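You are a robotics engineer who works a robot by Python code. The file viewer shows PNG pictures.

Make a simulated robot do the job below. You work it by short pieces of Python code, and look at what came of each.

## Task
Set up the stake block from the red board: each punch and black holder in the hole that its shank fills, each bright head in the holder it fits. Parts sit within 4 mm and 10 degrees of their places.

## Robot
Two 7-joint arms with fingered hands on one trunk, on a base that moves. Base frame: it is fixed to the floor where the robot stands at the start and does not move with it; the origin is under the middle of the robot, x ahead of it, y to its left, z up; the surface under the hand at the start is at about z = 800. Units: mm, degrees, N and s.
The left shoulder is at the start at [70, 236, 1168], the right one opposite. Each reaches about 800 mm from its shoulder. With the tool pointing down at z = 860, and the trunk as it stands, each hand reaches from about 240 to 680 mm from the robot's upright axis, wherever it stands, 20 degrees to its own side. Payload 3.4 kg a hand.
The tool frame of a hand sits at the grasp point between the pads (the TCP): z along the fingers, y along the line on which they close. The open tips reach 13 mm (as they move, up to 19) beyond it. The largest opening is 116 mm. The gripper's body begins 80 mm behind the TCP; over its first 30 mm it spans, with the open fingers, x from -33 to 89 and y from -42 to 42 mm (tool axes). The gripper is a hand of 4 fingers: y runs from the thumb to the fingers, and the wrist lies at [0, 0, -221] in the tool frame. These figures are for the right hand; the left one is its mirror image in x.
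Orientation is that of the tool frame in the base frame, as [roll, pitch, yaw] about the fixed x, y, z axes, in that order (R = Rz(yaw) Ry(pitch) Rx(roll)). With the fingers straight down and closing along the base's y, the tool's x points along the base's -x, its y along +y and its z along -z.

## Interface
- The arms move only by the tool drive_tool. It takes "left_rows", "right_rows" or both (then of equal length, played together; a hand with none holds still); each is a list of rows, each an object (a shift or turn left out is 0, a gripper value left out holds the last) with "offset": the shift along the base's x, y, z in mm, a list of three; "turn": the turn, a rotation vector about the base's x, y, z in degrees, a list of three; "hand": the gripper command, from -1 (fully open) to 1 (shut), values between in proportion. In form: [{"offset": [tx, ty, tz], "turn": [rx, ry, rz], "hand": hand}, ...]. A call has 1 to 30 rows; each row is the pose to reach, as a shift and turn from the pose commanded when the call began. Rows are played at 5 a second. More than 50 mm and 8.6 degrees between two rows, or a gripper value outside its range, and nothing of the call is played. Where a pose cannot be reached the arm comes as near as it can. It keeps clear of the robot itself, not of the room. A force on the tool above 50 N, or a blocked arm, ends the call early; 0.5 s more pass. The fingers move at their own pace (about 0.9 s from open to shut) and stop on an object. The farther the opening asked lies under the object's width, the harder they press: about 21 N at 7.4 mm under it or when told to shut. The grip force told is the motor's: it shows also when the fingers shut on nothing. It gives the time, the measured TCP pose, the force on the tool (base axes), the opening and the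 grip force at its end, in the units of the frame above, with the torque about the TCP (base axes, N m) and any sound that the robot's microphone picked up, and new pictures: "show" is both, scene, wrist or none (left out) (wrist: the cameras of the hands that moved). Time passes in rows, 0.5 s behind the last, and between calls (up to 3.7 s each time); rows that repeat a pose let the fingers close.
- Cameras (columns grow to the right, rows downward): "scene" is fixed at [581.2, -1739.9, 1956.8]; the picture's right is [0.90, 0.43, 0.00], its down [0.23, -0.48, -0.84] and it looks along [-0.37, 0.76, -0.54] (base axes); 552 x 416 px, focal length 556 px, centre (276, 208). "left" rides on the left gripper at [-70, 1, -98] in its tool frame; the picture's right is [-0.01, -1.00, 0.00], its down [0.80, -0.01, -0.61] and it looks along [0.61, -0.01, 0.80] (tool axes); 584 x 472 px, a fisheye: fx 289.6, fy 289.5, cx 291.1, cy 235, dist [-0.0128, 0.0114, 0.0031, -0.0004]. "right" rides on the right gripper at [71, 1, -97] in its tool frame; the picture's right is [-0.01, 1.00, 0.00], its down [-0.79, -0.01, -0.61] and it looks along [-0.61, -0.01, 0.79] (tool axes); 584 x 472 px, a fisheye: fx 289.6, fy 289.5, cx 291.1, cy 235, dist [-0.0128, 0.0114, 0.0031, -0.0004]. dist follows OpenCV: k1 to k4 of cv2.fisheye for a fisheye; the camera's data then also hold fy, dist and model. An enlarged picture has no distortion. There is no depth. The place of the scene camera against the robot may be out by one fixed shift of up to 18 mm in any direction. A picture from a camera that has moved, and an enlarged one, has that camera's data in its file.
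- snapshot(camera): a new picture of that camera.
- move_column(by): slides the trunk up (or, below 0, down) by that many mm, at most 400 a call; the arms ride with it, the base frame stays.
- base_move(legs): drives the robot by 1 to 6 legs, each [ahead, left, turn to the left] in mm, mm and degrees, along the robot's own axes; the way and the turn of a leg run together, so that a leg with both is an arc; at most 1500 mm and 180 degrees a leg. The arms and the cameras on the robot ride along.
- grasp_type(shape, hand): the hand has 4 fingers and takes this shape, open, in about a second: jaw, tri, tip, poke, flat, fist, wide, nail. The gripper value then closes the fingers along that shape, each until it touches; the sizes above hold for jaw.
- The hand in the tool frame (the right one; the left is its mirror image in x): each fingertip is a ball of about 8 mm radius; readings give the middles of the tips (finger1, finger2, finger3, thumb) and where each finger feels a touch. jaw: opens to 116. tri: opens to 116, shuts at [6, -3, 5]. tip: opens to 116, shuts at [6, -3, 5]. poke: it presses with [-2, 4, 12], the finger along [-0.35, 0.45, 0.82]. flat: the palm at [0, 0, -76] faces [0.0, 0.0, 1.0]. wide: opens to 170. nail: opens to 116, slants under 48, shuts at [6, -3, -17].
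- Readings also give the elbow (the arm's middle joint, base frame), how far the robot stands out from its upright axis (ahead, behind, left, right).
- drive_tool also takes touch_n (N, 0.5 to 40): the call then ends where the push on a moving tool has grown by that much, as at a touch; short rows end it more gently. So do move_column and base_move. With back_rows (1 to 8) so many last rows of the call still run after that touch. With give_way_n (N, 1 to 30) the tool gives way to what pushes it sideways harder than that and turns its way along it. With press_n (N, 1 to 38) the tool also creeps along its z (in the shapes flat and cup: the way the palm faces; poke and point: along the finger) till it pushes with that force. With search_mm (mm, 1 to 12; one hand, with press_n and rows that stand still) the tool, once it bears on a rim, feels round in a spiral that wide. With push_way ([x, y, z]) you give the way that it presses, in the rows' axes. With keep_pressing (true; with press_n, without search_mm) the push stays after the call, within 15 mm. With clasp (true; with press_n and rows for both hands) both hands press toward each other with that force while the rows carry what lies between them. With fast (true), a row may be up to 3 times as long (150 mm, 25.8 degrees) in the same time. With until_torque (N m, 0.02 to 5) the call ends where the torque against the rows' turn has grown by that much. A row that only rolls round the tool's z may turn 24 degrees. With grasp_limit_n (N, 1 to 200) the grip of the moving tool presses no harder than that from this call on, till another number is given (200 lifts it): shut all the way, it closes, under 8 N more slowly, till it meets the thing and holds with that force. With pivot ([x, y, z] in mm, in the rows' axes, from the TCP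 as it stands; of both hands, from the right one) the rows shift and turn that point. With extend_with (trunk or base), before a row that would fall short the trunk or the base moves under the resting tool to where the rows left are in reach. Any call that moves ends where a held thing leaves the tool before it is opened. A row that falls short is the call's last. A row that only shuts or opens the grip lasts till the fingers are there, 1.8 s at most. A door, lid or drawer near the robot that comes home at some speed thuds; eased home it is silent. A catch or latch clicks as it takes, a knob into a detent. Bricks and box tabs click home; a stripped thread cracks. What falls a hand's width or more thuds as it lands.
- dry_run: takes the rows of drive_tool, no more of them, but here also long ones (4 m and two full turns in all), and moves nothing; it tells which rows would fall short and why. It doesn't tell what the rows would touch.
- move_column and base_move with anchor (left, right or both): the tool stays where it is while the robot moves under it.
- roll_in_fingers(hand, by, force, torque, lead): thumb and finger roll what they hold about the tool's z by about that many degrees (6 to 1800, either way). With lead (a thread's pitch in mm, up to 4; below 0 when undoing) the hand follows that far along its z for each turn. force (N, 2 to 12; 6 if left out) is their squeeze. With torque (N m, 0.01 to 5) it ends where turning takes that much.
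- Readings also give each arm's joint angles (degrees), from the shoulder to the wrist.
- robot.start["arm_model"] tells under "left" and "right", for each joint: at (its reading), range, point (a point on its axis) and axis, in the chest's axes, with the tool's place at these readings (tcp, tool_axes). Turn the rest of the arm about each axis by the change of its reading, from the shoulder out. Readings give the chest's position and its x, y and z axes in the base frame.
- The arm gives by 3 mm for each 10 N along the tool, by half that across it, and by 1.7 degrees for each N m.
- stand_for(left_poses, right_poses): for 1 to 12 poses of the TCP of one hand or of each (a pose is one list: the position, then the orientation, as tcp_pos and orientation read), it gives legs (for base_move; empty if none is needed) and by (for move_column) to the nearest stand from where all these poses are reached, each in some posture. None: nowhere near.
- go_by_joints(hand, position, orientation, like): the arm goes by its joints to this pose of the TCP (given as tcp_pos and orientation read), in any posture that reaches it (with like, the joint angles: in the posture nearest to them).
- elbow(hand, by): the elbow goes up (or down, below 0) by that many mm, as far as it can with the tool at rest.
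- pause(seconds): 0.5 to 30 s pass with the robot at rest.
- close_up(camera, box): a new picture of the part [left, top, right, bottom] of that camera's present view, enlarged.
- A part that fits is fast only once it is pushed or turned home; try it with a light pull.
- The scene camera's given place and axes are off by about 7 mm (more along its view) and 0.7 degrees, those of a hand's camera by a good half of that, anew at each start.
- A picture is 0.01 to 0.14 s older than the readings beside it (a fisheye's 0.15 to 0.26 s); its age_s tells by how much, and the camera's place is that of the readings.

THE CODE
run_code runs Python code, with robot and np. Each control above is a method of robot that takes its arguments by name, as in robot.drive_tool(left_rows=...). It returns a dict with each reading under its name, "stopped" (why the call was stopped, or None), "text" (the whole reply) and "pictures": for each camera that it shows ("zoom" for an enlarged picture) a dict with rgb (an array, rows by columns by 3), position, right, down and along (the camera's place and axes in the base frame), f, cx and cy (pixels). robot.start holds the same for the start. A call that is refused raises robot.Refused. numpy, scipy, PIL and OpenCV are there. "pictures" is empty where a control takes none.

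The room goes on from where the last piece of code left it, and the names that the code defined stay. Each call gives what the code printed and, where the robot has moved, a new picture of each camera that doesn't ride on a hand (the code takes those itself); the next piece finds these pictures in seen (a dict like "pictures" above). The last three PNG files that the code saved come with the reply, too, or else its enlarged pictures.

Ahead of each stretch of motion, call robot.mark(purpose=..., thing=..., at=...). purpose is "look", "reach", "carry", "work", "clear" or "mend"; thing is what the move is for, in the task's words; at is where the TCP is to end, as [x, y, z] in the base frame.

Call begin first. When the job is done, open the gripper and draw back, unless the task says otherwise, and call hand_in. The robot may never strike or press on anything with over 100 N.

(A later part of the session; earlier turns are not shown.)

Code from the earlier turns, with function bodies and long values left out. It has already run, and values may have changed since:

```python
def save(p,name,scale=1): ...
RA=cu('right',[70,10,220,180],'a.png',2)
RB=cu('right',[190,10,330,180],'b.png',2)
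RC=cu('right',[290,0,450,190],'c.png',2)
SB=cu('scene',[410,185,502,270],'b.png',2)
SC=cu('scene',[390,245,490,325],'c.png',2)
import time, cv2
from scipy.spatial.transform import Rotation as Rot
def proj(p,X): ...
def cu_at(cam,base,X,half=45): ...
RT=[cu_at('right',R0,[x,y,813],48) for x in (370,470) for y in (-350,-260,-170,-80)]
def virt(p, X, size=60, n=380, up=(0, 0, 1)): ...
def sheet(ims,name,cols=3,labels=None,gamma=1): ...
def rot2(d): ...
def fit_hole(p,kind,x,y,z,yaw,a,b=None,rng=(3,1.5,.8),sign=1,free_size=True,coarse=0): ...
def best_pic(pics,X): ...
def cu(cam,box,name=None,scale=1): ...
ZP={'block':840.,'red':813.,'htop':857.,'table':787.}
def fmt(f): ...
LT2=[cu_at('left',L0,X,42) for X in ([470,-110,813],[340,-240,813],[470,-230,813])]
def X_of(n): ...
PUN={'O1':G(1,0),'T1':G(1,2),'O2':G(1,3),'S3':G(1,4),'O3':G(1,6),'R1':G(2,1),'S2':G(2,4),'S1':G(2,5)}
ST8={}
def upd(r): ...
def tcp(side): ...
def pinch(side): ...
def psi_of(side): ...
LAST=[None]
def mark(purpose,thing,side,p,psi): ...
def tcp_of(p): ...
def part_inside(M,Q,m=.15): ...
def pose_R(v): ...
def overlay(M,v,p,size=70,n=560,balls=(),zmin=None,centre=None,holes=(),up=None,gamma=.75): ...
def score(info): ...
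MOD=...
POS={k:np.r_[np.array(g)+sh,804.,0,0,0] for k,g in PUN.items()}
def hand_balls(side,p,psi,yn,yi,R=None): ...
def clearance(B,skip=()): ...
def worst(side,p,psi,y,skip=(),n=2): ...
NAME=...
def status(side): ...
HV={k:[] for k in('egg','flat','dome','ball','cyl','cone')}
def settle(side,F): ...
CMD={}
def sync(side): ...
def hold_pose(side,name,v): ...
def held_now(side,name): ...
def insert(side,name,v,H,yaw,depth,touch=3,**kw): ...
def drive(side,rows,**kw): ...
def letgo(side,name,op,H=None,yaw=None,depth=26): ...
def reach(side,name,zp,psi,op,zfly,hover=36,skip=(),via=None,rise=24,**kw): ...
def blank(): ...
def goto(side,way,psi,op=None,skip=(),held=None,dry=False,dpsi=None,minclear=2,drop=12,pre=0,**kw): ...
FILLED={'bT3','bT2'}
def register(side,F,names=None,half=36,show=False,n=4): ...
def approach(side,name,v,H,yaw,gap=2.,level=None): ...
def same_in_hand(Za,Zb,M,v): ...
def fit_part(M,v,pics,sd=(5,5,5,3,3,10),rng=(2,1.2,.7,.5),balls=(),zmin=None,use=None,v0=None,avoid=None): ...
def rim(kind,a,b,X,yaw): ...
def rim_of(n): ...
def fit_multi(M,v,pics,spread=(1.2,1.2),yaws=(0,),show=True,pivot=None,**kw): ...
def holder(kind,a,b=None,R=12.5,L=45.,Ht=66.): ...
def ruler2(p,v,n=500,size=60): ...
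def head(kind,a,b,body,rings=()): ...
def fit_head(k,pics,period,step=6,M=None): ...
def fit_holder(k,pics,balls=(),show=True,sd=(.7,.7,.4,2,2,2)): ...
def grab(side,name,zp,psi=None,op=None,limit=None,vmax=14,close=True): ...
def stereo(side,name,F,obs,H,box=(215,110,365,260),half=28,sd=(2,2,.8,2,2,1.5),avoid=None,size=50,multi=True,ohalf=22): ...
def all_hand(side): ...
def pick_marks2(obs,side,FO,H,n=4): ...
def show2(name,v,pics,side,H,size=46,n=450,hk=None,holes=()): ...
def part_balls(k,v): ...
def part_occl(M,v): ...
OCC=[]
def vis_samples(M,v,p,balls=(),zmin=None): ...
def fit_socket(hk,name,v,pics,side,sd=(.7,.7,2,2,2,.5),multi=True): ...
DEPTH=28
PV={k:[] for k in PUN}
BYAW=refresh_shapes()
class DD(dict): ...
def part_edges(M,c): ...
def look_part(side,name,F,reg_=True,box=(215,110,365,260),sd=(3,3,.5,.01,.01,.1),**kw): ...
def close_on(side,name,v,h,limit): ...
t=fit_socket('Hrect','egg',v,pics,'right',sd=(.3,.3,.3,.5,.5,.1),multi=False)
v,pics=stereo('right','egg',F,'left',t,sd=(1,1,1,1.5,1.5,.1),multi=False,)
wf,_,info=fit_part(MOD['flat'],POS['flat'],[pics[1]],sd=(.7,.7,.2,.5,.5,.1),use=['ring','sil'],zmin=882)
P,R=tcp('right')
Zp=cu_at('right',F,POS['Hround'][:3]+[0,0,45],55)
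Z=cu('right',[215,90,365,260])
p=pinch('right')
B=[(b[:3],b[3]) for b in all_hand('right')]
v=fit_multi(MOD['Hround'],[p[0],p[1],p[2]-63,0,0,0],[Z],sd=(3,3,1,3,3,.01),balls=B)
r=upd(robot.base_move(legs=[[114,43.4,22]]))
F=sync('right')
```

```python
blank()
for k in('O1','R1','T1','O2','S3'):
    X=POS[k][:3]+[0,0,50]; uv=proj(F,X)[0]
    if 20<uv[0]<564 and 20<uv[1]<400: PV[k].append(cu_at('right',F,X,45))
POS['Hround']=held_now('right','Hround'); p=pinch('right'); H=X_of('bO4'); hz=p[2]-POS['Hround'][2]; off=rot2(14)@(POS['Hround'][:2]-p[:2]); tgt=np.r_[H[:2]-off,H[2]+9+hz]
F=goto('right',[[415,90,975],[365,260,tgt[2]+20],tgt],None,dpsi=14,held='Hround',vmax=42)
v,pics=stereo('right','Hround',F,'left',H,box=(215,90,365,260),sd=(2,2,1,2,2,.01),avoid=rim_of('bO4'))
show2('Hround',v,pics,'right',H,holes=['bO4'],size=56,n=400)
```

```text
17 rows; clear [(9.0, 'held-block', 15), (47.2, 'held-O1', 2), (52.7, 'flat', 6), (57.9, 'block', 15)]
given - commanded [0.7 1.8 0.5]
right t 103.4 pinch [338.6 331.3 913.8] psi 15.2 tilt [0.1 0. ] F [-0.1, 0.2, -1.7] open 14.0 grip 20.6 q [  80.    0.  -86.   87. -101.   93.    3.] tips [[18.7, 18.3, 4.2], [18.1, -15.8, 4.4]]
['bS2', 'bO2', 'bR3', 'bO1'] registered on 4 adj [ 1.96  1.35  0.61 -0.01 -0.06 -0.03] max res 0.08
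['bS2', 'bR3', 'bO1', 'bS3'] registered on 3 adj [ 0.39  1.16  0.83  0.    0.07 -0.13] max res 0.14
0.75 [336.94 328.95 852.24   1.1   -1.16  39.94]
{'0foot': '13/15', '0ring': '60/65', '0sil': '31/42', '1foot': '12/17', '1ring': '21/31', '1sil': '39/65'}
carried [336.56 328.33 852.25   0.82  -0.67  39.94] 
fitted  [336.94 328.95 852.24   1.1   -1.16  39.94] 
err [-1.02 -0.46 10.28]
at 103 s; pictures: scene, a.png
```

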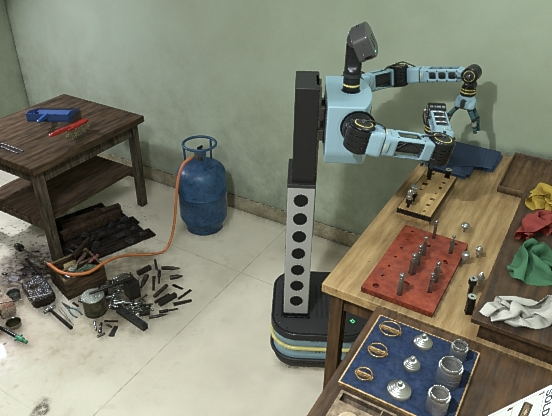

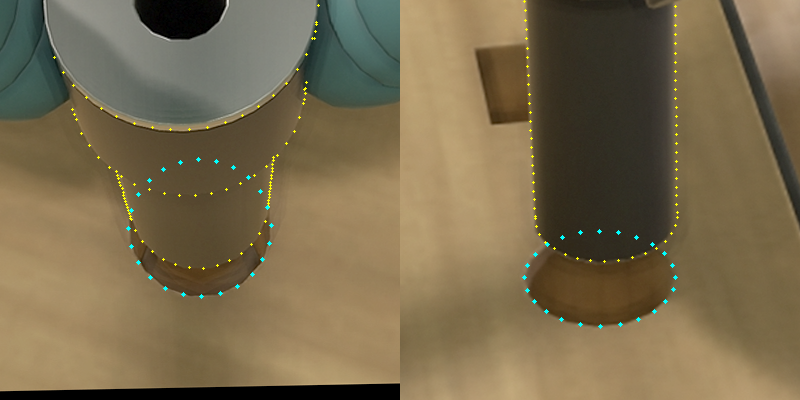

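```python
blank()
def place(side,name,v,hole,yaw,obs='left',box=(215,90,365,260),go=True,size=46,level=None):
    H=X_of(hole); rnd=MOD[name]['kind']=='round'; yaw=v[5] if rnd else yaw
    F=approach(side,name,v,H,yaw,gap=2.2,level=level)
    v,pics=stereo(side,name,F,obs,H,box=box,sd=(.6,.6,.4,.6,.6,.01 if rnd else 1),multi=False,avoid=rim_of(hole))
    show2(name,v,pics,side,H,holes=[hole],size=size,n=340)
    e=v[:2]-H[:2]; ok=np.linalg.norm(e)<1.3 and (rnd or abs(v[5]-yaw)<1.6) and np.linalg.norm(v[:2]-held_now(side,name)[:2])<.9
    if not(ok and go): print('NOT INSERTED'); return v,None
    F,d=insert(side,name,v,H,v[5],DEPTH,level=False)
    if d>DEPTH-3: FILLED.add(hole); print('SEATED')
    return v,d
v,d=place('right','Hround',v,'bO4',0)
```

```text
given - commanded [ 0.7  0.1 -0.5]
right t 104.7 pinch [339.7 330.  904.7] psi 15.1 tilt [0. 0.] F [-0.6, -0.2, -1.3] open 14.0 grip 21.1 q [  79.    0.  -87.   87. -101.   92.    2.] tips [[18.7, 18.3, 4.2], [18.1, -15.8, 4.4]]
['bS2', 'bO2', 'bR3', 'bO1'] registered on 3 adj [ 1.25  2.17 -1.96 -0.01 -0.01 -0.11] max res 0.06
['bS2', 'bR3', 'bO1', 'bS3'] registered on 4 adj [ 0.73  1.32  0.95  0.01  0.04 -0.07] max res 0.07
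0.74 {'0foot': '12/15', '0ring': '61/65', '0sil': '36/40', '1foot': '11/17', '1ring': '17/33', '1sil': '36/65'}
carried [338.66 328.42 845.68   1.2   -1.14  39.93] 
fitted  [338.76 328.17 845.33   0.82  -0.65  39.93] 
err [ 0.8  -1.25  3.36]
NOT INSERTED
at 105 s; pictures: scene, a.png
```

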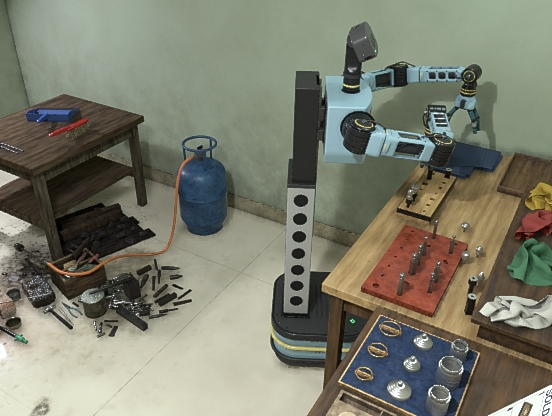

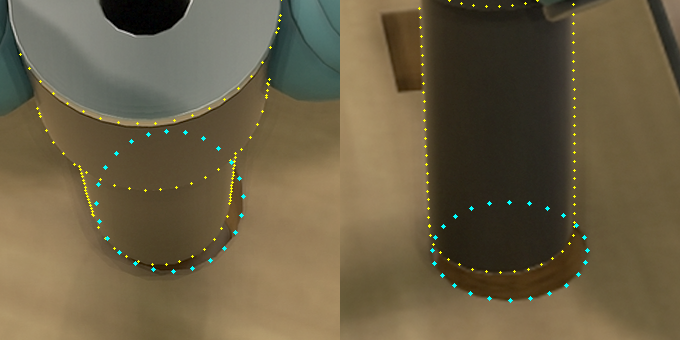

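```python
blank()
def nudge(side,name,v,H,gap=1.6,dyaw=0):
    hold_pose(side,name,v); P0,R0=tcp(side); foot=np.array(v[:3]); r=Rot.from_euler('z',dyaw,degrees=True); dz=min(-.3,H[2]+gap-foot[2]); rows=[]
    for kz in(.5,1,1):
        p=np.r_[H[:2],foot[2]+dz*kz]+r.as_matrix()@(P0-foot); rows.append(dict(offset=[float(x) for x in p-P0],turn=[0,0,float(dyaw)]))
    drive(side,rows); F=sync(side); status(side); return F
def finish(side,name,v,hole,yaw,obs='left',box=(215,90,365,260),size=46,F=None,tol=.85):
    H=X_of(hole); rnd=MOD[name]['kind']=='round'
    for it in range(3):
        if F is None:
            e=np.linalg.norm(v[:2]-H[:2]); dy=0 if rnd else yaw-v[5]
            if e<tol and abs(dy)<1.6: break
            if it==2 or e>3: print('NOT INSERTED'); return v,None
            F=nudge(side,name,v,H,dyaw=dy if abs(dy)>.8 else 0)
        v,pics=stereo(side,name,F,obs,H,box=box,sd=(.6,.6,.4,.6,.6,.01 if rnd else 1),multi=False,avoid=rim_of(hole)); F=None
        show2(name,v,pics,side,H,holes=[hole],size=size,n=340)
        if np.linalg.norm(v[:2]-held_now(side,name)[:2])>1.: print('FIT MOVED'); return v,None
    else:
        if np.linalg.norm(v[:2]-H[:2])>tol: print('NOT INSERTED'); return v,None
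    F,d=insert(side,name,v,H,v[5],DEPTH,level=False)
    if d>DEPTH-3: FILLED.add(hole); print('SEATED')
    return v,d
def place(side,name,v,hole,yaw,level=None,bias=(0,0),**kw):
    rnd=MOD[name]['kind']=='round'; F=approach(side,name,v,X_of(hole)+[*bias,0],v[5] if rnd else yaw,gap=2.6,level=level); return finish(side,name,v,hole,yaw,F=F,**kw)
v,d=finish('right','Hround',v,'bO4',0)
```

```text
given - commanded [ 0.5  2.2 -0.8]
right t 105.4 pinch [338.6 333.4 902.7] psi 15.3 tilt [0.1 0. ] F [0.5, -0.2, -2.7] open 14.0 grip 20.7 q [  79.   -0.  -87.   86. -101.   92.    2.] tips [[18.7, 18.3, 4.2], [18.1, -15.8, 4.4]]
['bS2', 'bO2', 'bR3', 'bO1'] registered on 4 adj [ 4.33  2.09 -0.88  0.   -0.1   0.  ] max res 0.07
['bS2', 'bR3', 'bO1', 'bS3'] registered on 4 adj [ 0.12  1.14  1.32 -0.02  0.11 -0.12] max res 0.20
0.74 {'0foot': '10/15', '0ring': '62/66', '0sil': '37/40', '1foot': '14/17', '1ring': '16/33', '1sil': '34/64'}
carried [337.92 328.67 842.36   0.77  -0.66  39.93] 
fitted  [337.8  328.59 842.44   0.86  -0.54  39.93] 
err [-0.16 -0.82  0.47]
clear [(16.6, 'block', 13)]
STOP: stopped in row 13 (right hand): the force on the tool changed by as much as was asked; the
right t 108.5 pinch [338.  334.1 875.3] psi 15.2 tilt [ 0.9 -0.6] F [0.9, -0.7, -0.4] open 13.6 grip 20.7 q [  77.   -1.  -90.   84. -104.   90.    2.] tips [[18.7, 18.3, 4.2], [18.1, -15.8, 4.4]]
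rows 14 foot [338.1 332.8 813.1   0.    0.1  39.9] depth 28.8
SEATED
at 109 s; pictures: scene, a.png
```

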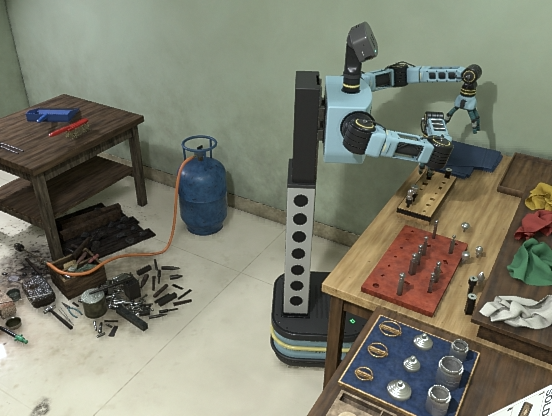

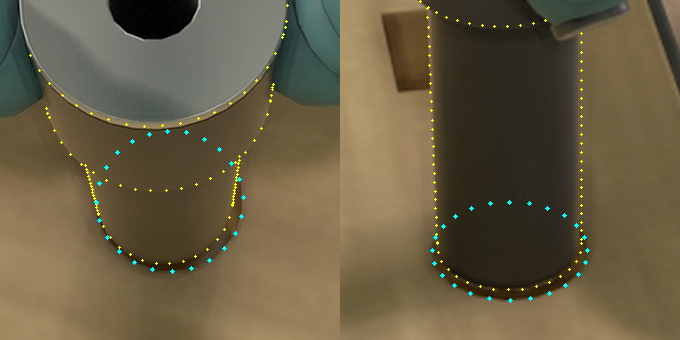

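```python
blank()
for k in PUN: POS[k][2]=ZP['red']-12
F=letgo('right','Hround',40,X_of('bO4'),0,DEPTH)
for ps in(-45,-30,-15): print(ps,worst('right',[*POS['Hsq'][:2],861],ps,28,('Hsq',)),worst('right',[*X_of('bS4')[:2],877],ps+64.8,26,('Hsq',)))
F=reach('right','Hsq',861,-30,40,935,hover=30,via=[[450,60],[560,-230]],vmax=48)
save(F,'a.png')
register('right',F,half=28,show=True)
Zp=cu_at('right',F,POS['Hsq'][:3]+[0,0,45],55)
v=fit_multi(MOD['Hsq'],POS['Hsq'],[Zp],sd=(5,5,.5,.01,.01,2),spread=(1,1)); print(fmt(fit_hole(Zp,'rect',v[0],v[1],v[2]+66,v[5],8.2,coarse=1.2,rng=(.8,.6,.5))))
sheet([overlay(MOD['Hsq'],v,Zp,n=380,size=60)],'b.png',1)
```

```text
given - commanded [ 0.3 -0.  -0.2]
right t 109.7 pinch [338.3 334.1 875.1] psi 15.2 tilt [ 0.9 -0.6] F [-0.4, -0.3, -0.6] open 42.1 grip 0.1 q [  77.   -1.  -90.   84. -104.   90.    2.] tips [[19.1, 28.9, 3.8], [18.6, -29.3, 4.3]]
-45 [(14.9, 'Hdia'), (25.0, 'shelf')] [(4.8, 'Hround'), (22.0, 'block')]
-30 [(14.6, 'Hdia'), (25.3, 'shelf')] [(12.4, 'Hround'), (22.0, 'block')]
-15 [(20.9, 'Hdia'), (26.9, 'shelf')] [(20.4, 'Hround'), (22.0, 'block')]
24 rows; clear [(3.2, 'Hround', 0), (19.4, 'Hsq', 22), (31.5, 'O1', 9), (32.1, 'R1', 12)]
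given - commanded [ 1.3 -1.5  0.1]
right t 115.4 pinch [ 603.1 -368.3  891.3] psi -29.9 tilt [-0.1 -0.1] F [-0.2, -0.3, 0.4] open 42.1 grip 0.2 q [ 65.  87. -74.  67. -88.  81. -58.] tips [[19.0, 27.8, 3.9], [19.6, -28.1, 4.3]]
['rT2', 'rhD'] rT2 -0.05 1.33 q1.00; rhD -1.10 1.29 q0.85; registered on 2 adj [ 0.7  -0.09  0.85  0.04  0.01 -0.04] max res 0.01
0.77 [ 600.83 -365.69  796.92    0.      0.     20.87]
0.49 [ 600.81 -365.82  796.79    0.      0.     19.79]
{'0foot': '15/38', '0ring': '68/71', '0side': '48/66', '0sil': '24/26'}
x=601.13 y=-365.94 z=862.92 yaw=20.10 a=8.15 q=1.00
at 115 s; pictures: scene, a.png, b.png
```

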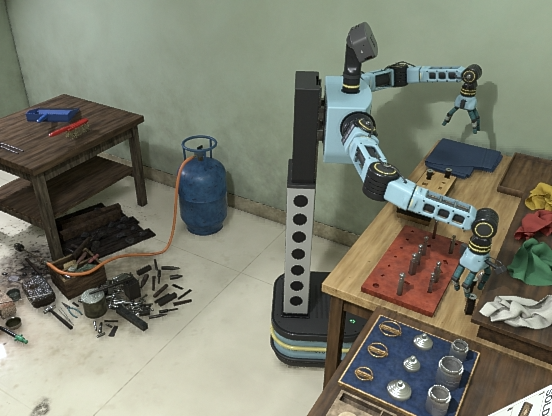

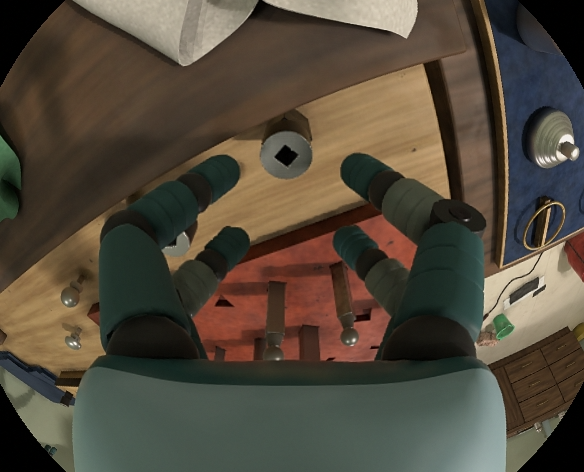

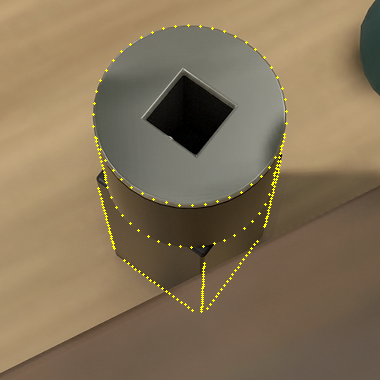

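```python
blank()
for k in('S1','S2'): PV[k].append(cu_at('right',F,POS[k][:3]+[0,0,50],45))
def residual(side,F): return tcp_of(F)[0]-CMD[side]
POS['Hsq']=np.r_[601,-365.8,v[2],0,0,20.2]; POS['Hsq'][:2]+=.5*residual('right',F)[:2]
def pick_holder(name,side='right'):
    F=grab(side,name,POS[name][2]+63.5,limit=200); Z=cu(side,[215,90,365,260]); p=pinch(side); B=[(b[:3],b[3]) for b in all_hand(side)]
    v=fit_multi(MOD[name],[p[0],p[1],p[2]-62.5,0,0,POS[name][5]],[Z],sd=(3,3,1,3,3,2),balls=B); hold_pose(side,name,v); assert ST8[side+'_gripper_force']>12
    return F,v
def carry2(side,name,H,dpsi,zfly,via,gap=9,lift=30,short=0,low=None,**kw):
    v=POS[name]; p=pinch(side); off=rot2(dpsi)@(v[:2]-p[:2]); hz=p[2]-v[2]; tgt=np.r_[H[:2]-off,H[2]+gap+hz]
    mark('carry',NAME[name],side,tgt-[0,0,gap+(16 if name in HV else 28)],psi_of(side)+dpsi)
    d0=np.array(via[0][:2])-p[:2]; d0/=np.linalg.norm(d0); d1=tgt[:2]-np.array(via[-1][:2]); d1/=np.linalg.norm(d1); zf=zfly+hz
    way=[p+[0,0,lift],np.r_[p[:2]+d0*14,p[2]+lift+(zf-p[2]-lift)*.65]]+[np.r_[w[:2],(w[2]+hz) if len(w)>2 else zf] for w in via]+[np.r_[tgt[:2]-d1*16,(low or zfly)+hz],tgt]
    kw.setdefault('turn_span',(.1,.93)); kw.setdefault('vmax',47)
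    return goto(side,way,None,dpsi=dpsi,held=name,**kw)
F,v=pick_holder('Hsq'); H=X_of('bS4')
F=carry2('right','Hsq',H,BYAW-v[5],912,[[555,-220],[450,60],[375,215,893]],lift=40,low=868)
v,pics=stereo('right','Hsq',F,'left',H,box=(215,90,365,260),sd=(2,2,1,2,2,2),avoid=rim_of('bS4'))
show2('Hsq',v,pics,'right',H,holes=['bS4'],size=60,n=360)
```

```text
clear [(14.1, 'Hdia', 3)]
given - commanded [ 1.1 -2.3  0.1]
right t 119.2 pinch [ 602.1 -366.9  861.2] psi -29.9 tilt [0.1 0. ] F [-0.4, -0.3, 0.1] open 13.1 grip 20.7 q [ 62.  86. -76.  66. -86.  76. -59.] tips [[18.3, 20.0, 4.4], [17.4, -13.8, 2.2]]
['right_touch: [[18.4, 15.0, 4.3], -, -, [18.8, -9.7, 3.7]]']
0.66 [ 601.36 -367.69  797.79   -1.2    -1.28   17.95]
0.66 [ 601.39 -367.49  797.7    -1.23   -1.4    20.1 ]
{'0foot': '8/38', '0ring': '57/63', '0side': '42/64', '0sil': '9/11'}
24 rows; clear [(9.0, 'held-block', 22), (23.7, 'held-R1', 8), (25.4, 'Hdia', 0), (31.2, 'Hround', 22)]
given - commanded [ 1.2 -1.6  1.9]
right t 125.1 pinch [332.5 281.5 916.2] psi 36.1 tilt [-0.2  0.1] F [0.6, 0.3, -2.8] open 13.2 grip 20.9 q [  76.   11.  -83.  102. -103.   97.  -14.] tips [[19.2, 18.9, 3.9], [17.7, -14.8, 3.7]]
['bR3', 'bO1', 'bS2', 'bS3'] registered on 4 adj [ 1.1   1.48  1.99  0.04 -0.14 -0.05] max res 0.11
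['bR3', 'bO1', 'bS2', 'bS3'] registered on 4 adj [ 0.81  1.33  1.07 -0.    0.04 -0.07] max res 0.07
0.72 [330.92 278.41 852.41   1.75  -0.81  83.38]
{'0foot': '38/38', '0ring': '60/63', '0side': '31/65', '0sil': '9/12', '1foot': '10/38', '1ring': '27/45', '1side': '61/63', '1sil': '6/13'}
carried [331.16 278.54 852.08   0.97  -1.7   83.87] 
fitted  [330.92 278.41 852.41   1.75  -0.81  83.38] 
err [-1.85 -1.34 10.44]
at 125 s; pictures: scene, a.png
```

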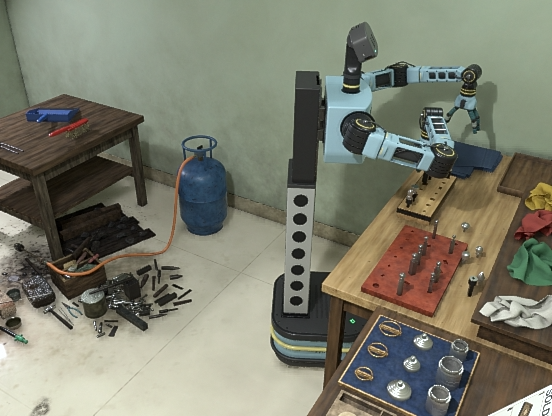

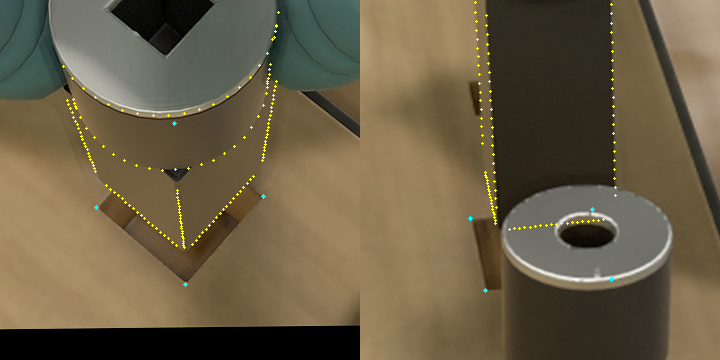

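```python
blank()
_stereo=stereo
def stereo(side,name,F,obs,H,**kw):
    OCC[:]=[part_occl(MOD[k],w) for k,w in POS.items() if k!=name and 20<np.linalg.norm(w[:2]-H[:2])<130]
    try: return _stereo(side,name,F,obs,H,**kw)
    finally: OCC[:]=[]
def part_occl(M,v):
    def f(W,cpos):
        R=pose_R(v); d=cpos-W; d/=np.linalg.norm(d,axis=1)[:,None]; t0=np.clip(((v[:2]-W[:,:2])*d[:,:2]).sum(1)/(d[:,:2]**2).sum(1),0,250)
        t=np.maximum(t0[:,None]+np.arange(-45,45,1.2)[None],.5); Q=(W[:,None]+d[:,None]*t[:,:,None]-v[:3])@R
        return part_inside(M,Q,-.8).any(1)
    return f
v,d=place('right','Hsq',v,'bS4',BYAW)
```

```text
given - commanded [ 0.7 -0.9  0.1]
right t 126.6 pinch [331.9 284.3 906.4] psi 36.7 tilt [ 1.5 -0.7] F [0.2, 0.7, -1.9] open 13.1 grip 21.0 q [  76.   10.  -84.  102. -104.   97.  -14.] tips [[19.2, 18.9, 3.9], [17.7, -14.8, 3.7]]
['bR3', 'bO1', 'bS2', 'bS3'] registered on 4 adj [ 1.86  2.11  0.94  0.01 -0.05 -0.01] max res 0.07
['bR3', 'bO1', 'bS2', 'bS3'] registered on 4 adj [ 0.74  1.31  0.93 -0.    0.03 -0.07] max res 0.06
0.79 {'0foot': '36/38', '0ring': '58/63', '0side': '46/65', '0sil': '11/12', '1foot': '18/19', '1ring': '20/51', '1side': '49/55', '1sil': '11/14'}
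carried [332.82 279.59 843.99   0.05   0.06  84.02] 
fitted  [332.84 279.52 843.8   -0.1    0.22  83.69] 
err [ 0.07 -0.23  1.84]
clear [(13.4, 'Hround', 13)]
STOP: stopped in row 14 (right hand): the force on the tool changed by as much as was asked; the
right t 129.8 pinch [330.4 284.7 877.1] psi 36.7 tilt [ 1.5 -0.7] F [-0.9, 0.8, -1.5] open 12.3 grip 20.3 q [  74.   10.  -87.  100. -107.   94.  -15.] tips [[19.1, 18.4, 2.6], [17.8, -15.8, 4.2]]
rows 14 foot [332.2 282.6 813.9  -0.2   0.3  83.7] depth 28.0
SEATED
at 130 s; pictures: scene, a.png
```

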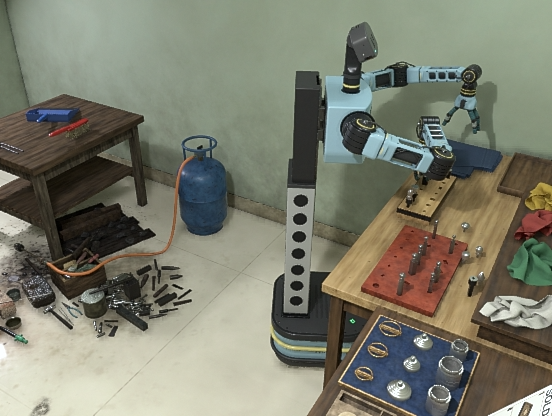

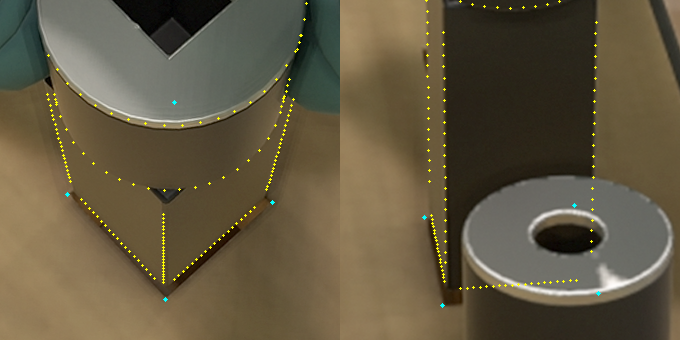

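```python
blank()
F=letgo('right','Hsq',40,X_of('bS4'),BYAW,DEPTH)
for ps in(-30,-15,0,15,30): print(ps,worst('right',[*POS['Hdia'][:2],861],ps,28,('Hdia',)),worst('right',[*X_of('bR3')[:2],877],ps-17,27,('Hdia',)))
```

```text
given - commanded [ 0.1 -0.2  0.2]
right t 131.2 pinch [330.5 284.4 877.3] psi 36.7 tilt [ 1.6 -0.8] F [-0.4, -0.4, -0.1] open 40.1 grip 0.0 q [  74.   10.  -87.  100. -107.   94.  -15.] tips [[18.6, 29.2, 4.9], [17.8, -28.6, 5.1]]
-30 [(30.7, 'cone'), (32.1, 'shelf')] [(-7.1, 'Hsq'), (21.1, 'Hround')]
-15 [(29.5, 'cone'), (36.4, 'shelf')] [(-2.9, 'Hsq'), (19.6, 'Hround')]
0 [(32.2, 'cone'), (37.5, 'shelf')] [(2.3, 'Hsq'), (11.8, 'Hround')]
15 [(32.9, 'shelf'), (35.9, 'red')] [(3.3, 'Hsq'), (7.8, 'Hround')]
30 [(29.5, 'shelf'), (35.0, 'red')] [(1.1, 'Hsq'), (10.6, 'Hround')]
at 131 s; pictures: scene, a.png
```

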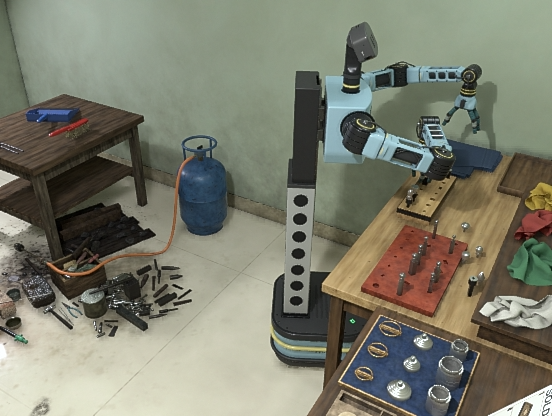

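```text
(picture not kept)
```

```python
blank()
F=reach('right','Hdia',861,10,40,935,hover=30,via=[[450,60],[560,-190]],vmax=48)
register('right',F,half=28,show=True)
Zp=cu_at('right',F,POS['Hdia'][:3]+[0,0,45],55)
v=fit_multi(MOD['Hdia'],POS['Hdia'],[Zp],sd=(5,5,.5,.01,.01,2),spread=(1,1)); g=fit_hole(Zp,'dia',v[0],v[1],v[2]+66,v[5],14.6,9,coarse=1.2,rng=(.8,.6,.5)); print(fmt(g))
ims=[overlay(MOD['Hdia'],v,Zp,n=330,size=60)]
for k in('cone','ball','cyl','dome'):
    z=cu_at('right',F,POS[k][:3]+[0,0,20],34 if k=='cone' else 26); HV[k].append(z); ims.append(overlay(MOD[k],POS[k],z,n=330,size=56))
sheet(ims,'a.png',5)
```

```text
21 rows; clear [(2.5, 'Hsq', 0), (19.4, 'Hdia', 19), (32.1, 'flat', 4), (32.9, 'R1', 11)]
given - commanded [ 2.1 -0.7  0.4]
right t 136.3 pinch [ 594.5 -280.1  891.2] psi 10.0 tilt [-0.2  0.4] F [1.3, -0.4, 0.2] open 39.9 grip 0.2 q [ 63.  88. -72.  83. -89.  81. -84.] tips [[19.0, 28.3, 4.8], [17.8, -28.6, 5.1]]
['rS4', 'rR2', 'rO4', 'rhT'] rS4 1.57 1.67 q0.73; rR2 1.18 1.14 q1.00; rO4 1.06 1.85 q0.60; rhT 1.62 1.14 q0.89; registered on 4 adj [ 1.22  1.02  0.37 -0.    0.03 -0.04] max res 0.18
0.89 [ 592.2  -279.09  797.49   -0.      0.    100.08]
{'0foot': '20/22', '0ring': '69/70', '0side': '29/44', '0sil': '26/26'}
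x=592.45 y=-279.01 z=863.49 yaw=99.77 a=14.21 b=8.87 q=1.00
Traceback (most recent call last):
  File "code90", line 9, in <module>
    z=cu_at('right',F,POS[k][:3]+[0,0,20],34 if k=='cone' else 26); HV[k].append(z); ims.append(overlay(MOD[k],POS[k],z,n=330,size=56))
  File "code6", line 5, in cu_at
    return cu(cam,b)
  File "code9", line 16, in cu
    z=reg(robot.close_up(camera=cam,box=[int(b) for b in box])['pictures']['zoom'],cam)
          ~~~~~~~~~~~~~~^^^^^^^^^^^^^^^^^^^^^^^^^^^^^^^^^^^^^^
Refused: -4 is not a number from 0 to 584
at 136 s; pictures: scene, a.png
```

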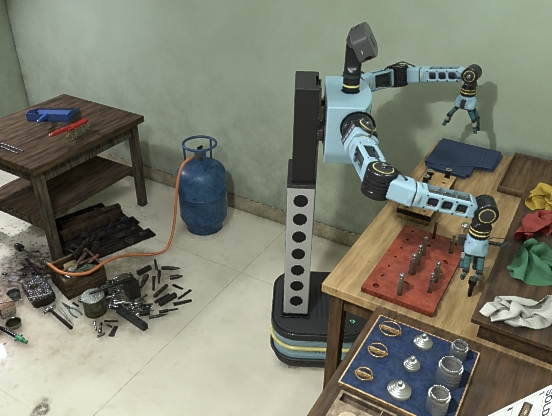

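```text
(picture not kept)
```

```python
blank()
POS['Hdia']=np.r_[592.3,-279.05,v[2]-.8,0,0,100]
F,v=pick_holder('Hdia'); register('right',F,half=28); 
z=cu_at('right',F,POS['cone'][:3]+[0,0,20],40); HV['cone'].append(z); imc=overlay(MOD['cone'],POS['cone'],z,n=360,size=56)
POS['Hdia']=held_now('right','Hdia'); H=X_of('bR3')
F=carry2('right','Hdia',H,BYAW-v[5],912,[[560,-170],[470,70],[420,215,890]],lift=40,low=866)
v,pics=stereo('right','Hdia',F,'left',H,box=(215,90,365,260),sd=(2,2,1,2,2,2),avoid=rim_of('bR3'))
show2('Hdia',v,pics,'right',H,holes=['bR3'],size=60,n=360); sheet(ims[1:2]+[cv2.resize(imc,(330,330))],'b.png',2)
```

```text
clear [(33.9, 'shelf', 3), (35.8, 'cone', 3)]
given - commanded [ 0.9 -0.2 -0.6]
right t 139.8 pinch [ 591.9 -277.2  858.8] psi 10.1 tilt [-0.1 -0.1] F [0.6, 0.5, 0.2] open 14.6 grip 21.5 q [ 60.  87. -74.  82. -89.  76. -84.] tips [[19.8, 19.0, 3.4], [17.7, -16.2, 3.1]]
['right_touch: [[19.0, 13.7, 3.6], -, -, [18.2, -10.8, 3.1]]']
0.87 [ 592.24 -278.17  796.4    -0.17   -0.29  100.12]
{'0foot': '21/21', '0ring': '66/67', '0side': '27/44', '0sil': '11/11'}
['rS4', 'rT3', 'rhT'] registered on 3 adj [ 0.63  0.68 -0.4  -0.05  0.02 -0.06] max res 0.03
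21 rows; clear [(9.0, 'held-block', 19), (25.9, 'Hsq', 19), (34.9, 'held-R1', 6), (39.5, 'shelf', 0)]
given - commanded [ 1.2 -1.   2.6]
right t 144.9 pinch [394.9 274.2 916. ] psi -6.1 tilt [ 0.3 -0.1] F [0.4, -0.2, -1.3] open 14.1 grip 20.8 q [  77.   12.  -82.   93. -103.   96.   17.] tips [[19.3, 18.5, 4.1], [17.7, -16.2, 3.1]]
['bO2', 'bO1', 'bS3', 'bO3'] registered on 4 adj [ 1.11  0.09  0.92 -0.01 -0.    0.02] max res 0.06
['bR1', 'bS2'] registered on 2 adj [ 0.45  1.2   0.45  0.02  0.08 -0.1 ] max res 0.02
0.81 [393.76 272.92 854.1    1.42  -1.08  83.97]
0.77 [393.79 273.45 853.99   1.34  -1.66  83.89]
{'0foot': '20/21', '0ring': '63/66', '0side': '20/44', '0sil': '15/16', '1foot': '14/32', '1ring': '16/22', '1side': '59/61', '1sil': '25/25'}
carried [394.64 272.02 852.86  -0.64  -0.17  83.95] 
fitted  [393.76 272.92 854.1    1.42  -1.08  83.97] 
err [-0.57 -0.31 12.13]
at 145 s; pictures: scene, a.png, b.png
```

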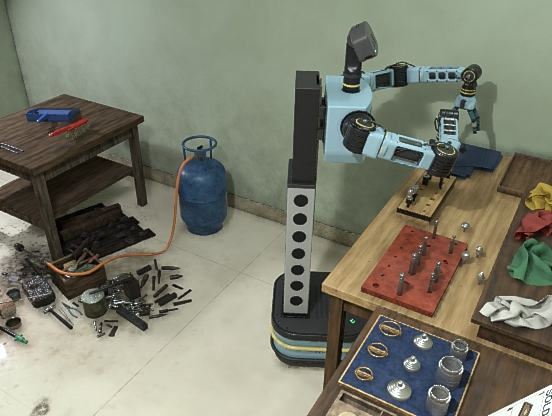

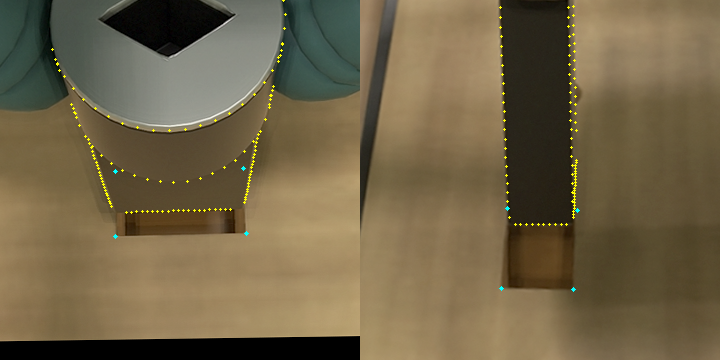

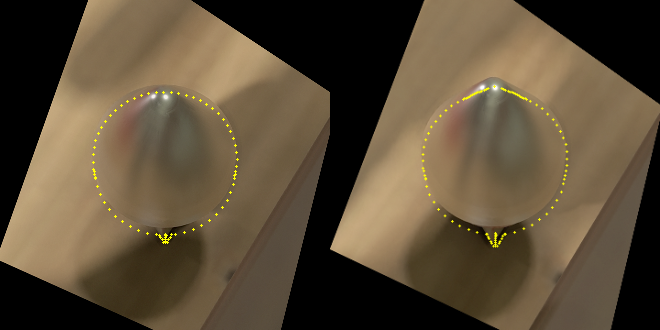

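```python
blank()
v,d=place('right','Hdia',v,'bR3',BYAW)
```

```text
given - commanded [ 2.1  0.4 -0.9]
right t 146.3 pinch [394.9 277.  902.9] psi -6.1 tilt [ 1.8 -1.3] F [0.5, 1.0, -2.0] open 14.1 grip 21.1 q [  76.   10.  -84.   92. -105.   96.   18.] tips [[19.3, 18.5, 4.1], [17.7, -16.2, 3.1]]
['bO2', 'bO1', 'bS3', 'bO3'] registered on 4 adj [ 2.9   2.48 -1.48 -0.02 -0.03  0.  ] max res 0.09
['bS2'] registered on 1 adj [ 0.95  1.06 -0.08 -0.03  0.03 -0.01] max res 0.00
0.87 {'0foot': '21/21', '0ring': '63/66', '0side': '22/44', '0sil': '14/16', '1foot': '34/34', '1ring': '19/29', '1side': '59/60', '1sil': '26/26'}
carried [394.54 272.97 844.4   -0.06   0.07  83.96] 
fitted  [394.46 273.01 844.34  -0.04  -0.02  84.83] 
err [ 0.13 -0.22  2.38]
clear [(2.8, 'Hsq', 8)]
STOP: stopped in row 13 (right hand): the force on the tool changed by as much as was asked; the
right t 149.5 pinch [394.8 277.1 875.3] psi -6.1 tilt [ 1.7 -1.2] F [0.0, -0.8, 0.1] open 14.2 grip 21.2 q [  74.   10.  -86.   91. -107.   92.   17.] tips [[19.3, 18.5, 4.1], [17.7, -16.2, 3.1]]
rows 14 foot [395.9 275.7 814.1   0.   -0.   84.8] depth 27.9
SEATED
at 150 s; pictures: scene, a.png
```

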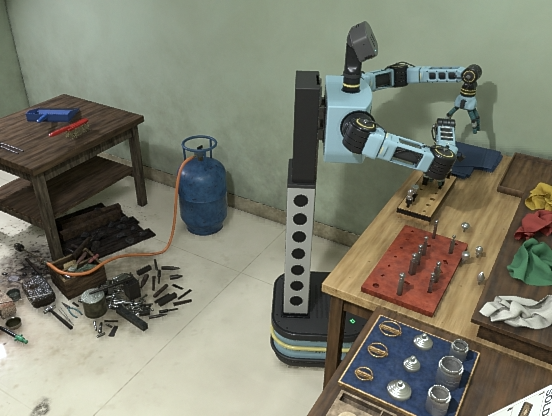

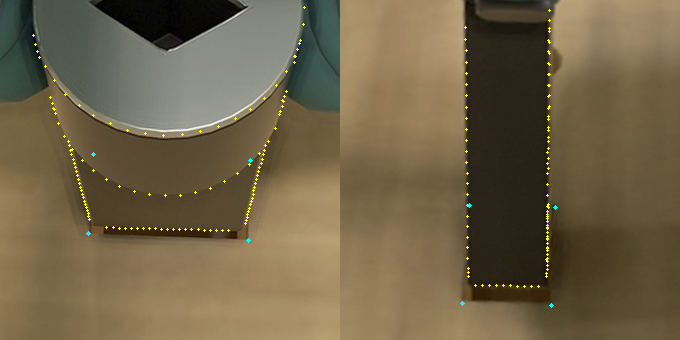

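```python
blank()
F=letgo('right','Hdia',40,X_of('bR3'),BYAW,DEPTH)
def punch(kind,a,b,rb,rn,r0,L=61.,dz=None):
    zc=L+(dz or 12+rb*.8); t=np.linspace(-np.arccos(min(1,rn/rb)),np.pi/2,12)
    return dict(kind=kind,a=a,b=b,L=L,prof=[(L,r0)]+[(zc+rb*np.sin(x),max(rb*np.cos(x),.01)) for x in t],shoulder=True,rb=rb,zc=zc)
PD={'O1':('round',10.6,None,6.3,3.3,5.3),'O2':('round',13.6,None,7.9,4.3,6.8),'O3':('round',16.6,None,9.4,5,8.3),'S1':('rect',10.5,None,6.3,3.3,5.2),'S2':('rect',13.5,None,7.9,4.3,6.7),'S3':('rect',16.6,None,9.4,5,8.2),'T1':('tri',12.8,None,6.3,2.3,3.6),'R1':('rect',13.4,6.3,5.9,2,3.1)}
for k in PD: MOD[k]=punch(*PD[k]); POS[k][2]=ZP['red']-10
Y0={'S3':36,'S2':45,'S1':0,'T1':20,'R1':48}
ims=[];lab=[]
for k in PD:
    X=POS[k][:3]+[0,0,50]; pics=[best_pic([SB,SC],X),best_pic(RT+[RA,RB,RC],X),best_pic(LT2,X)]+PV[k]; per={'rect':90 if k[0]=='S' else 180,'tri':120,'round':1}[MOD[k]['kind']]; out=[]
    OCC[:]=[part_occl(MOD[q],POS[q]) for q in PD if q!=k]
    for y in([0] if per==1 else [Y0[k]-10,Y0[k],Y0[k]+10]):
        w,_,info=fit_part(MOD[k],np.r_[POS[k][:5],y],pics,sd=(.7,.7,1,1.5,1.5,8),rng=(2,1.2,.7,.5),zmin=ZP['red']+1); out.append((score(info),w))
    out.sort(key=lambda a:-a[0]); print(k,[('%.2f'%a,b) for a,b in out[:2]]); POS[k]=out[0][1]; OCC[:]=[]
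    ims.append(overlay(MOD[k],POS[k],pics[-1] if PV[k] and k not in('O1','R1') else pics[1] if k!='O1' else pics[2],n=360,size=70,centre=POS[k][:3]+[0,0,55],zmin=ZP['red'])); lab.append(k)
sheet(ims,'a.png',4,lab)
```

```text
given - commanded [ 0.  -0.1 -0.2]
right t 150.8 pinch [394.9 277.1 875.1] psi -6.1 tilt [ 1.7 -1.2] F [-0.3, -0.7, -0.1] open 41.2 grip 0.0 q [  74.   10.  -86.   91. -107.   92.   17.] tips [[18.5, 27.4, 4.8], [17.7, -27.4, 3.4]]
O1 [('0.76', array([434.7, -47.8, 808.9,  -0.2,  -0.2,  -0. ]))]
O2 [('0.69', array([ 416.1, -220.6,  808.8,    0.1,    0.2,   -0. ]))]
O3 [('0.64', array([ 397.6, -393.6,  809. ,    0.3,    0.5,   -1.4]))]
S1 [('0.53', array([ 479.2, -343.1,  809. ,    0. ,   -0.2,    3.2])), ('0.52', array([ 479.2, -343.1,  809. ,    0. ,   -0.2,    3.1]))]
S2 [('0.53', array([ 485.4, -285.9,  808.8,    0.1,   -0.1,   49.8])), ('0.50', array([ 485.6, -286.5,  808.7,   -0. ,    0.4,   51.6]))]
S3 [('0.55', array([ 410. , -278.3,  809. ,    0. ,    0.4,   46.4])), ('0.54', array([ 410. , -278.3,  809. ,   -0. ,    0.4,   46.4]))]
T1 [('0.51', array([ 422.3, -163.2,  808.9,    0. ,    0.2,  -11.9])), ('0.35', array([ 423.4, -163.3,  808.9,   -0.8,    0.3,   29.3]))]
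R1 [('0.57', array([ 503.9, -113.1,  808.6,   -0. ,   -0.2,   43.1])), ('0.53', array([ 503.5, -113.4,  808.7,    0.3,    0.1,   45.2]))]
at 151 s; pictures: scene, a.png
```

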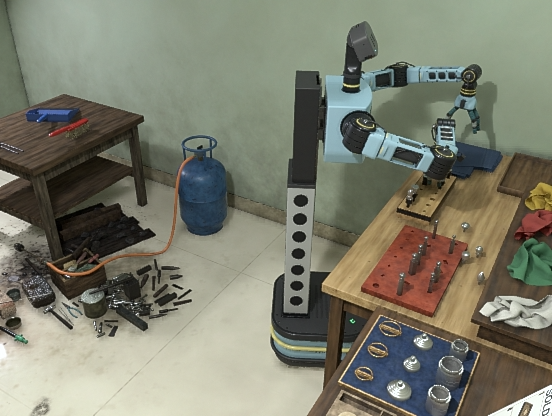

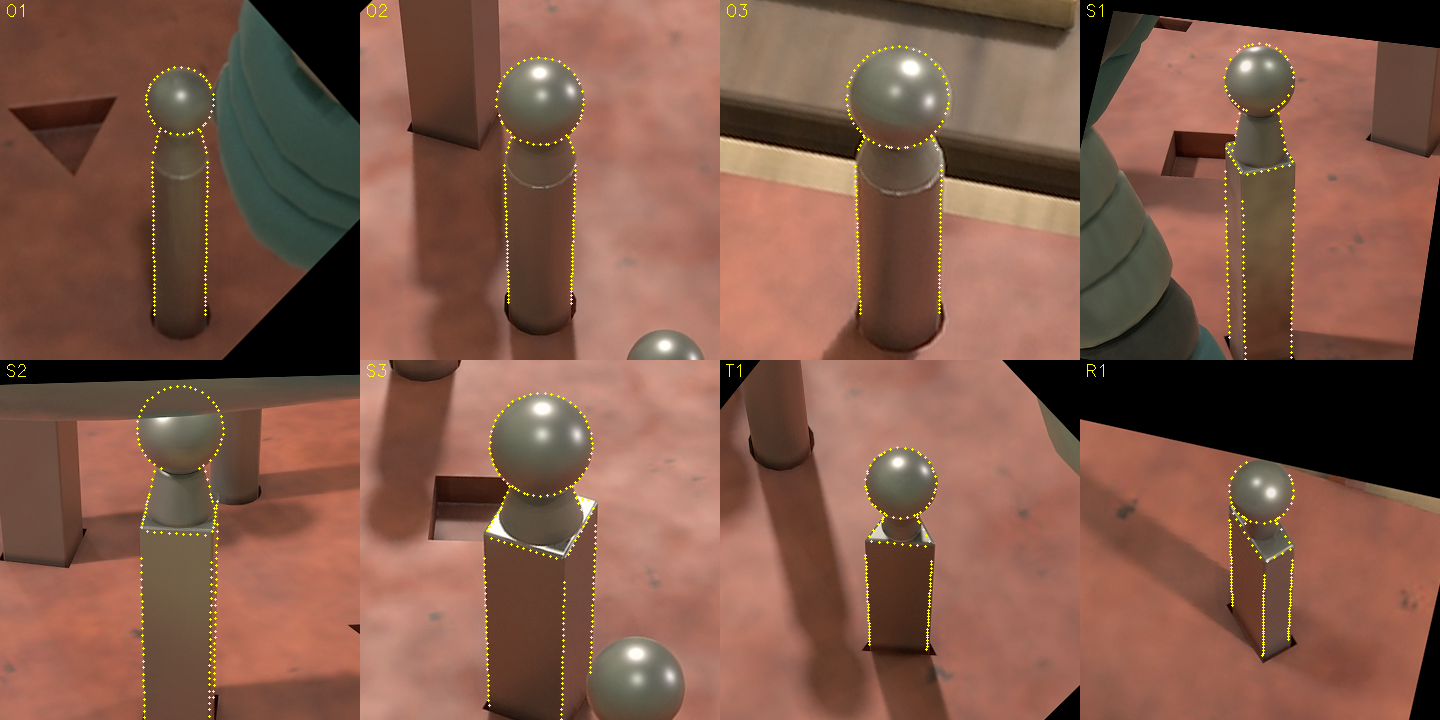

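```python
blank()
def hover_punch(name,psi,via,zfly=935,op=32,**kw):
    zp=POS[name][2]+MOD[name]['zc']+4.5; print('pick',worst('right',[*POS[name][:2],zp],psi,op/2+8,(name,)))
    F=reach('right',name,zp,psi,op,zfly,hover=24,via=via,vmax=48,**kw); register('right',F,half=28)
    Zp=cu_at('right',F,POS[name][:3]+[0,0,55],62); B=[(b[:3],b[3]) for b in all_hand('right')]; rnd=MOD[name]['kind']=='round'
    v=fit_multi(MOD[name],POS[name],[Zp],sd=(1.5,1.5,.4,1,1,.01 if rnd else 2),spread=(1,1),balls=B,zmin=ZP['red']+1); print('before',POS[name])
    sheet([overlay(MOD[name],v,Zp,n=360,size=60,centre=v[:3]+[0,0,50],balls=B,zmin=ZP['red'])],'a.png',1); POS[name]=v; return F,v
F,v=hover_punch('S2',-32,[[440,60],[470,-180]],zfly=940)
```

```text
pick [(13.3, 'S3'), (19.6, 'S1')]
20 rows; clear [(3.7, 'Hdia', 0), (17.7, 'S2', 18), (33.7, 'O2', 12), (33.8, 'O1', 9)]
given - commanded [ 0.  -1.6 -0.7]
right t 155.6 pinch [ 485.5 -287.4  916.1] psi -31.8 tilt [ 0.1 -0.1] F [-0.7, 0.8, 0.6] open 31.8 grip 0.2 q [ 66. 111. -79. 113. -86.  77. -34.] tips [[18.8, 24.4, 5.1], [17.9, -24.5, 5.3]]
['rhO', 'rhX'] registered on 2 adj [ 1.    0.16 -0.46  0.01  0.02  0.04] max res 0.01
0.84 [ 486.08 -286.13  809.19   -0.13    0.17   50.8 ]
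0.81 [ 486.53 -286.74  809.09   -0.48    0.63   51.59]
{'0sh': '19/20', '0side': '37/54', '0sil': '43/44'}
before [ 485.4 -285.9  808.8    0.1   -0.1   49.8]
at 156 s; pictures: scene, a.png
```

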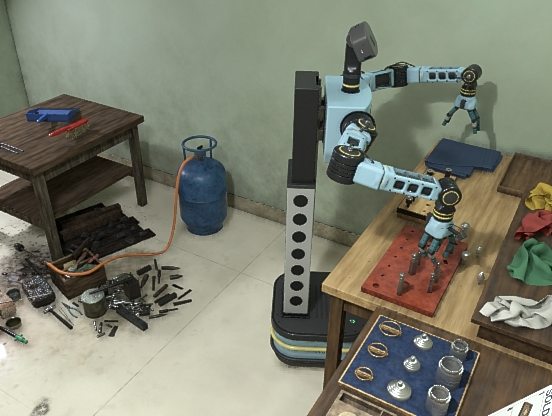

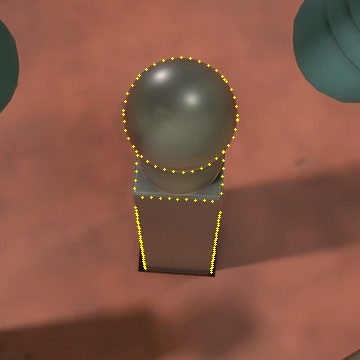

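```python
blank()
def pick_punch(name,limit=15):
    M=MOD[name]; rnd=M['kind']=='round'; F=grab('right',name,POS[name][2]+M['zc']+4.5,limit=limit); register('right',F,half=28)
    Z=cu('right',[215,80,365,250]); B=[(b[:3],b[3]) for b in all_hand('right')]
    v=fit_multi(M,POS[name],[Z],sd=(1,1,1,1.5,1.5,.01 if rnd else 3),spread=(1,1),balls=B,zmin=ZP['red']+1); hold_pose('right',name,v)
    P,R=tcp('right'); c=v[:3]+pose_R(v)@[0,0,M['zc']]; print('ball in tool frame',R.T@(c-P))
    sheet([overlay(M,v,Z,n=360,size=60,centre=v[:3]+[0,0,50],balls=B,zmin=ZP['red'])],'b.png',1); assert ST8['right_gripper_force']>6
    return F,v
F,v=pick_punch('S2')
```

```text
clear [(13.8, 'S3', 3)]
given - commanded [-0.2 -0.1 -0.4]
right t 159.0 pinch [ 486.1 -283.4  892.9] psi -31.8 tilt [-0.  -0.1] F [-1.4, 0.1, -0.2] open 4.6 grip 8.6 q [ 65. 109. -81. 112. -88.  73. -33.] tips [[19.1, 15.4, 5.4], [18.0, -10.1, 4.1]]
['right_touch: [[19.7, 10.3, 3.3], -, -, [20.3, -4.5, 3.5]]']
['rhO', 'rO4'] registered on 2 adj [ 0.69 -0.06  0.78  0.    0.01 -0.01] max res 0.01
0.78 [ 483.81 -284.37  808.63    1.17   -1.68   50.79]
0.76 [ 486.45 -285.86  809.25   -0.49   -0.57   53.78]
{'0sh': '14/21', '0side': '59/80', '0sil': '27/28'}
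ball in tool frame [20.6  2.5  4.3]
at 159 s; pictures: scene, a.png, b.png
```

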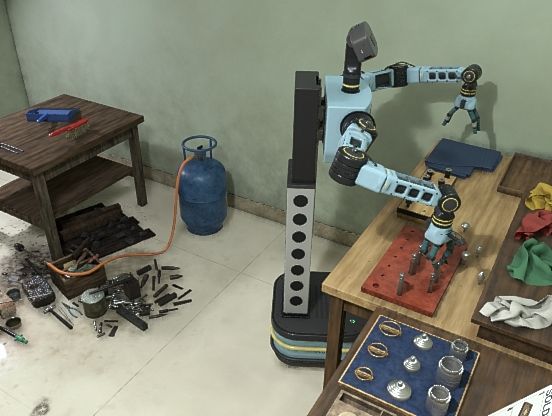

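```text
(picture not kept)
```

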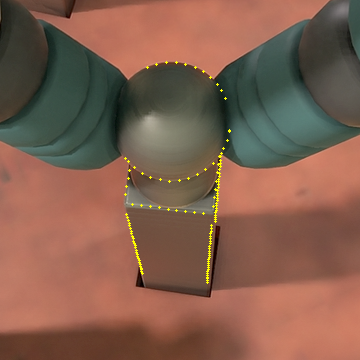

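```python
blank()
v=np.array([486.3,-285.9,809.2,-.4,-.5,52.5]); hold_pose('right','S2',v); H=X_of('bS2')
F=carry2('right','S2',H,BYAW-v[5],912,[[470,-150],[420,100],[365,290,895]],lift=30,low=885,pre=2,gap=11)
v,pics=stereo('right','S2',F,'left',H,box=(215,70,365,250),sd=(3,3,1.5,2.5,2.5,4),avoid=rim_of('bS2'),half=34)
def show3(name,v,pics,side,H,holes=()):
    B=[(b[:3],b[3]) for b in all_hand(side)]
    sheet([overlay(MOD[name],v,p,n=420,size=s,centre=H+[0,0,c],balls=B,holes=holes) for p,s,c in zip(pics,(56,80),(38,35))],'a.png',2)
show3('S2',v,pics,'right',H,['bS2'])
```

```text
25 rows; clear [(11.0, 'held-block', 21), (11.2, 'held-Hround', 16), (20.1, 'held-Hdia', 14), (20.8, 'S3', 0)]
given - commanded [-1.5 -0.2 -0. ]
right t 165.4 pinch [340.8 380.6 936.9] psi -0.7 tilt [-0.2  0.1] F [-0.6, 0.0, -0.7] open 4.7 grip 15.0 q [ 83. -12. -85.  69. -99.  93.  12.] tips [[18.1, 12.3, 3.8], [18.3, -9.7, 4.4]]
['bO2', 'bS1', 'bO1', 'bR1'] registered on 4 adj [ 1.51  0.38  0.08 -0.05 -0.03  0.01] max res 0.07
['bR1', 'bS3', 'bO3', 'bT1'] registered on 4 adj [ 0.45  1.    1.48 -0.04  0.08 -0.1 ] max res 0.11
0.76 [341.09 379.03 855.85   2.47  -1.19  82.87]
0.76 [341.15 379.42 856.1    2.44  -1.37  82.13]
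{'0foot': '22/26', '0sh': '18/19', '0side': '46/86', '0sil': '22/24', '1foot': '13/26', '1sh': '14/20', '1side': '87/90'}
carried [341.79 378.08 854.08   0.22  -0.88  83.59] 
fitted  [341.09 379.03 855.85   2.47  -1.19  82.87] 
err [-2.22 -0.02 13.88]
at 165 s; pictures: scene, a.png
```

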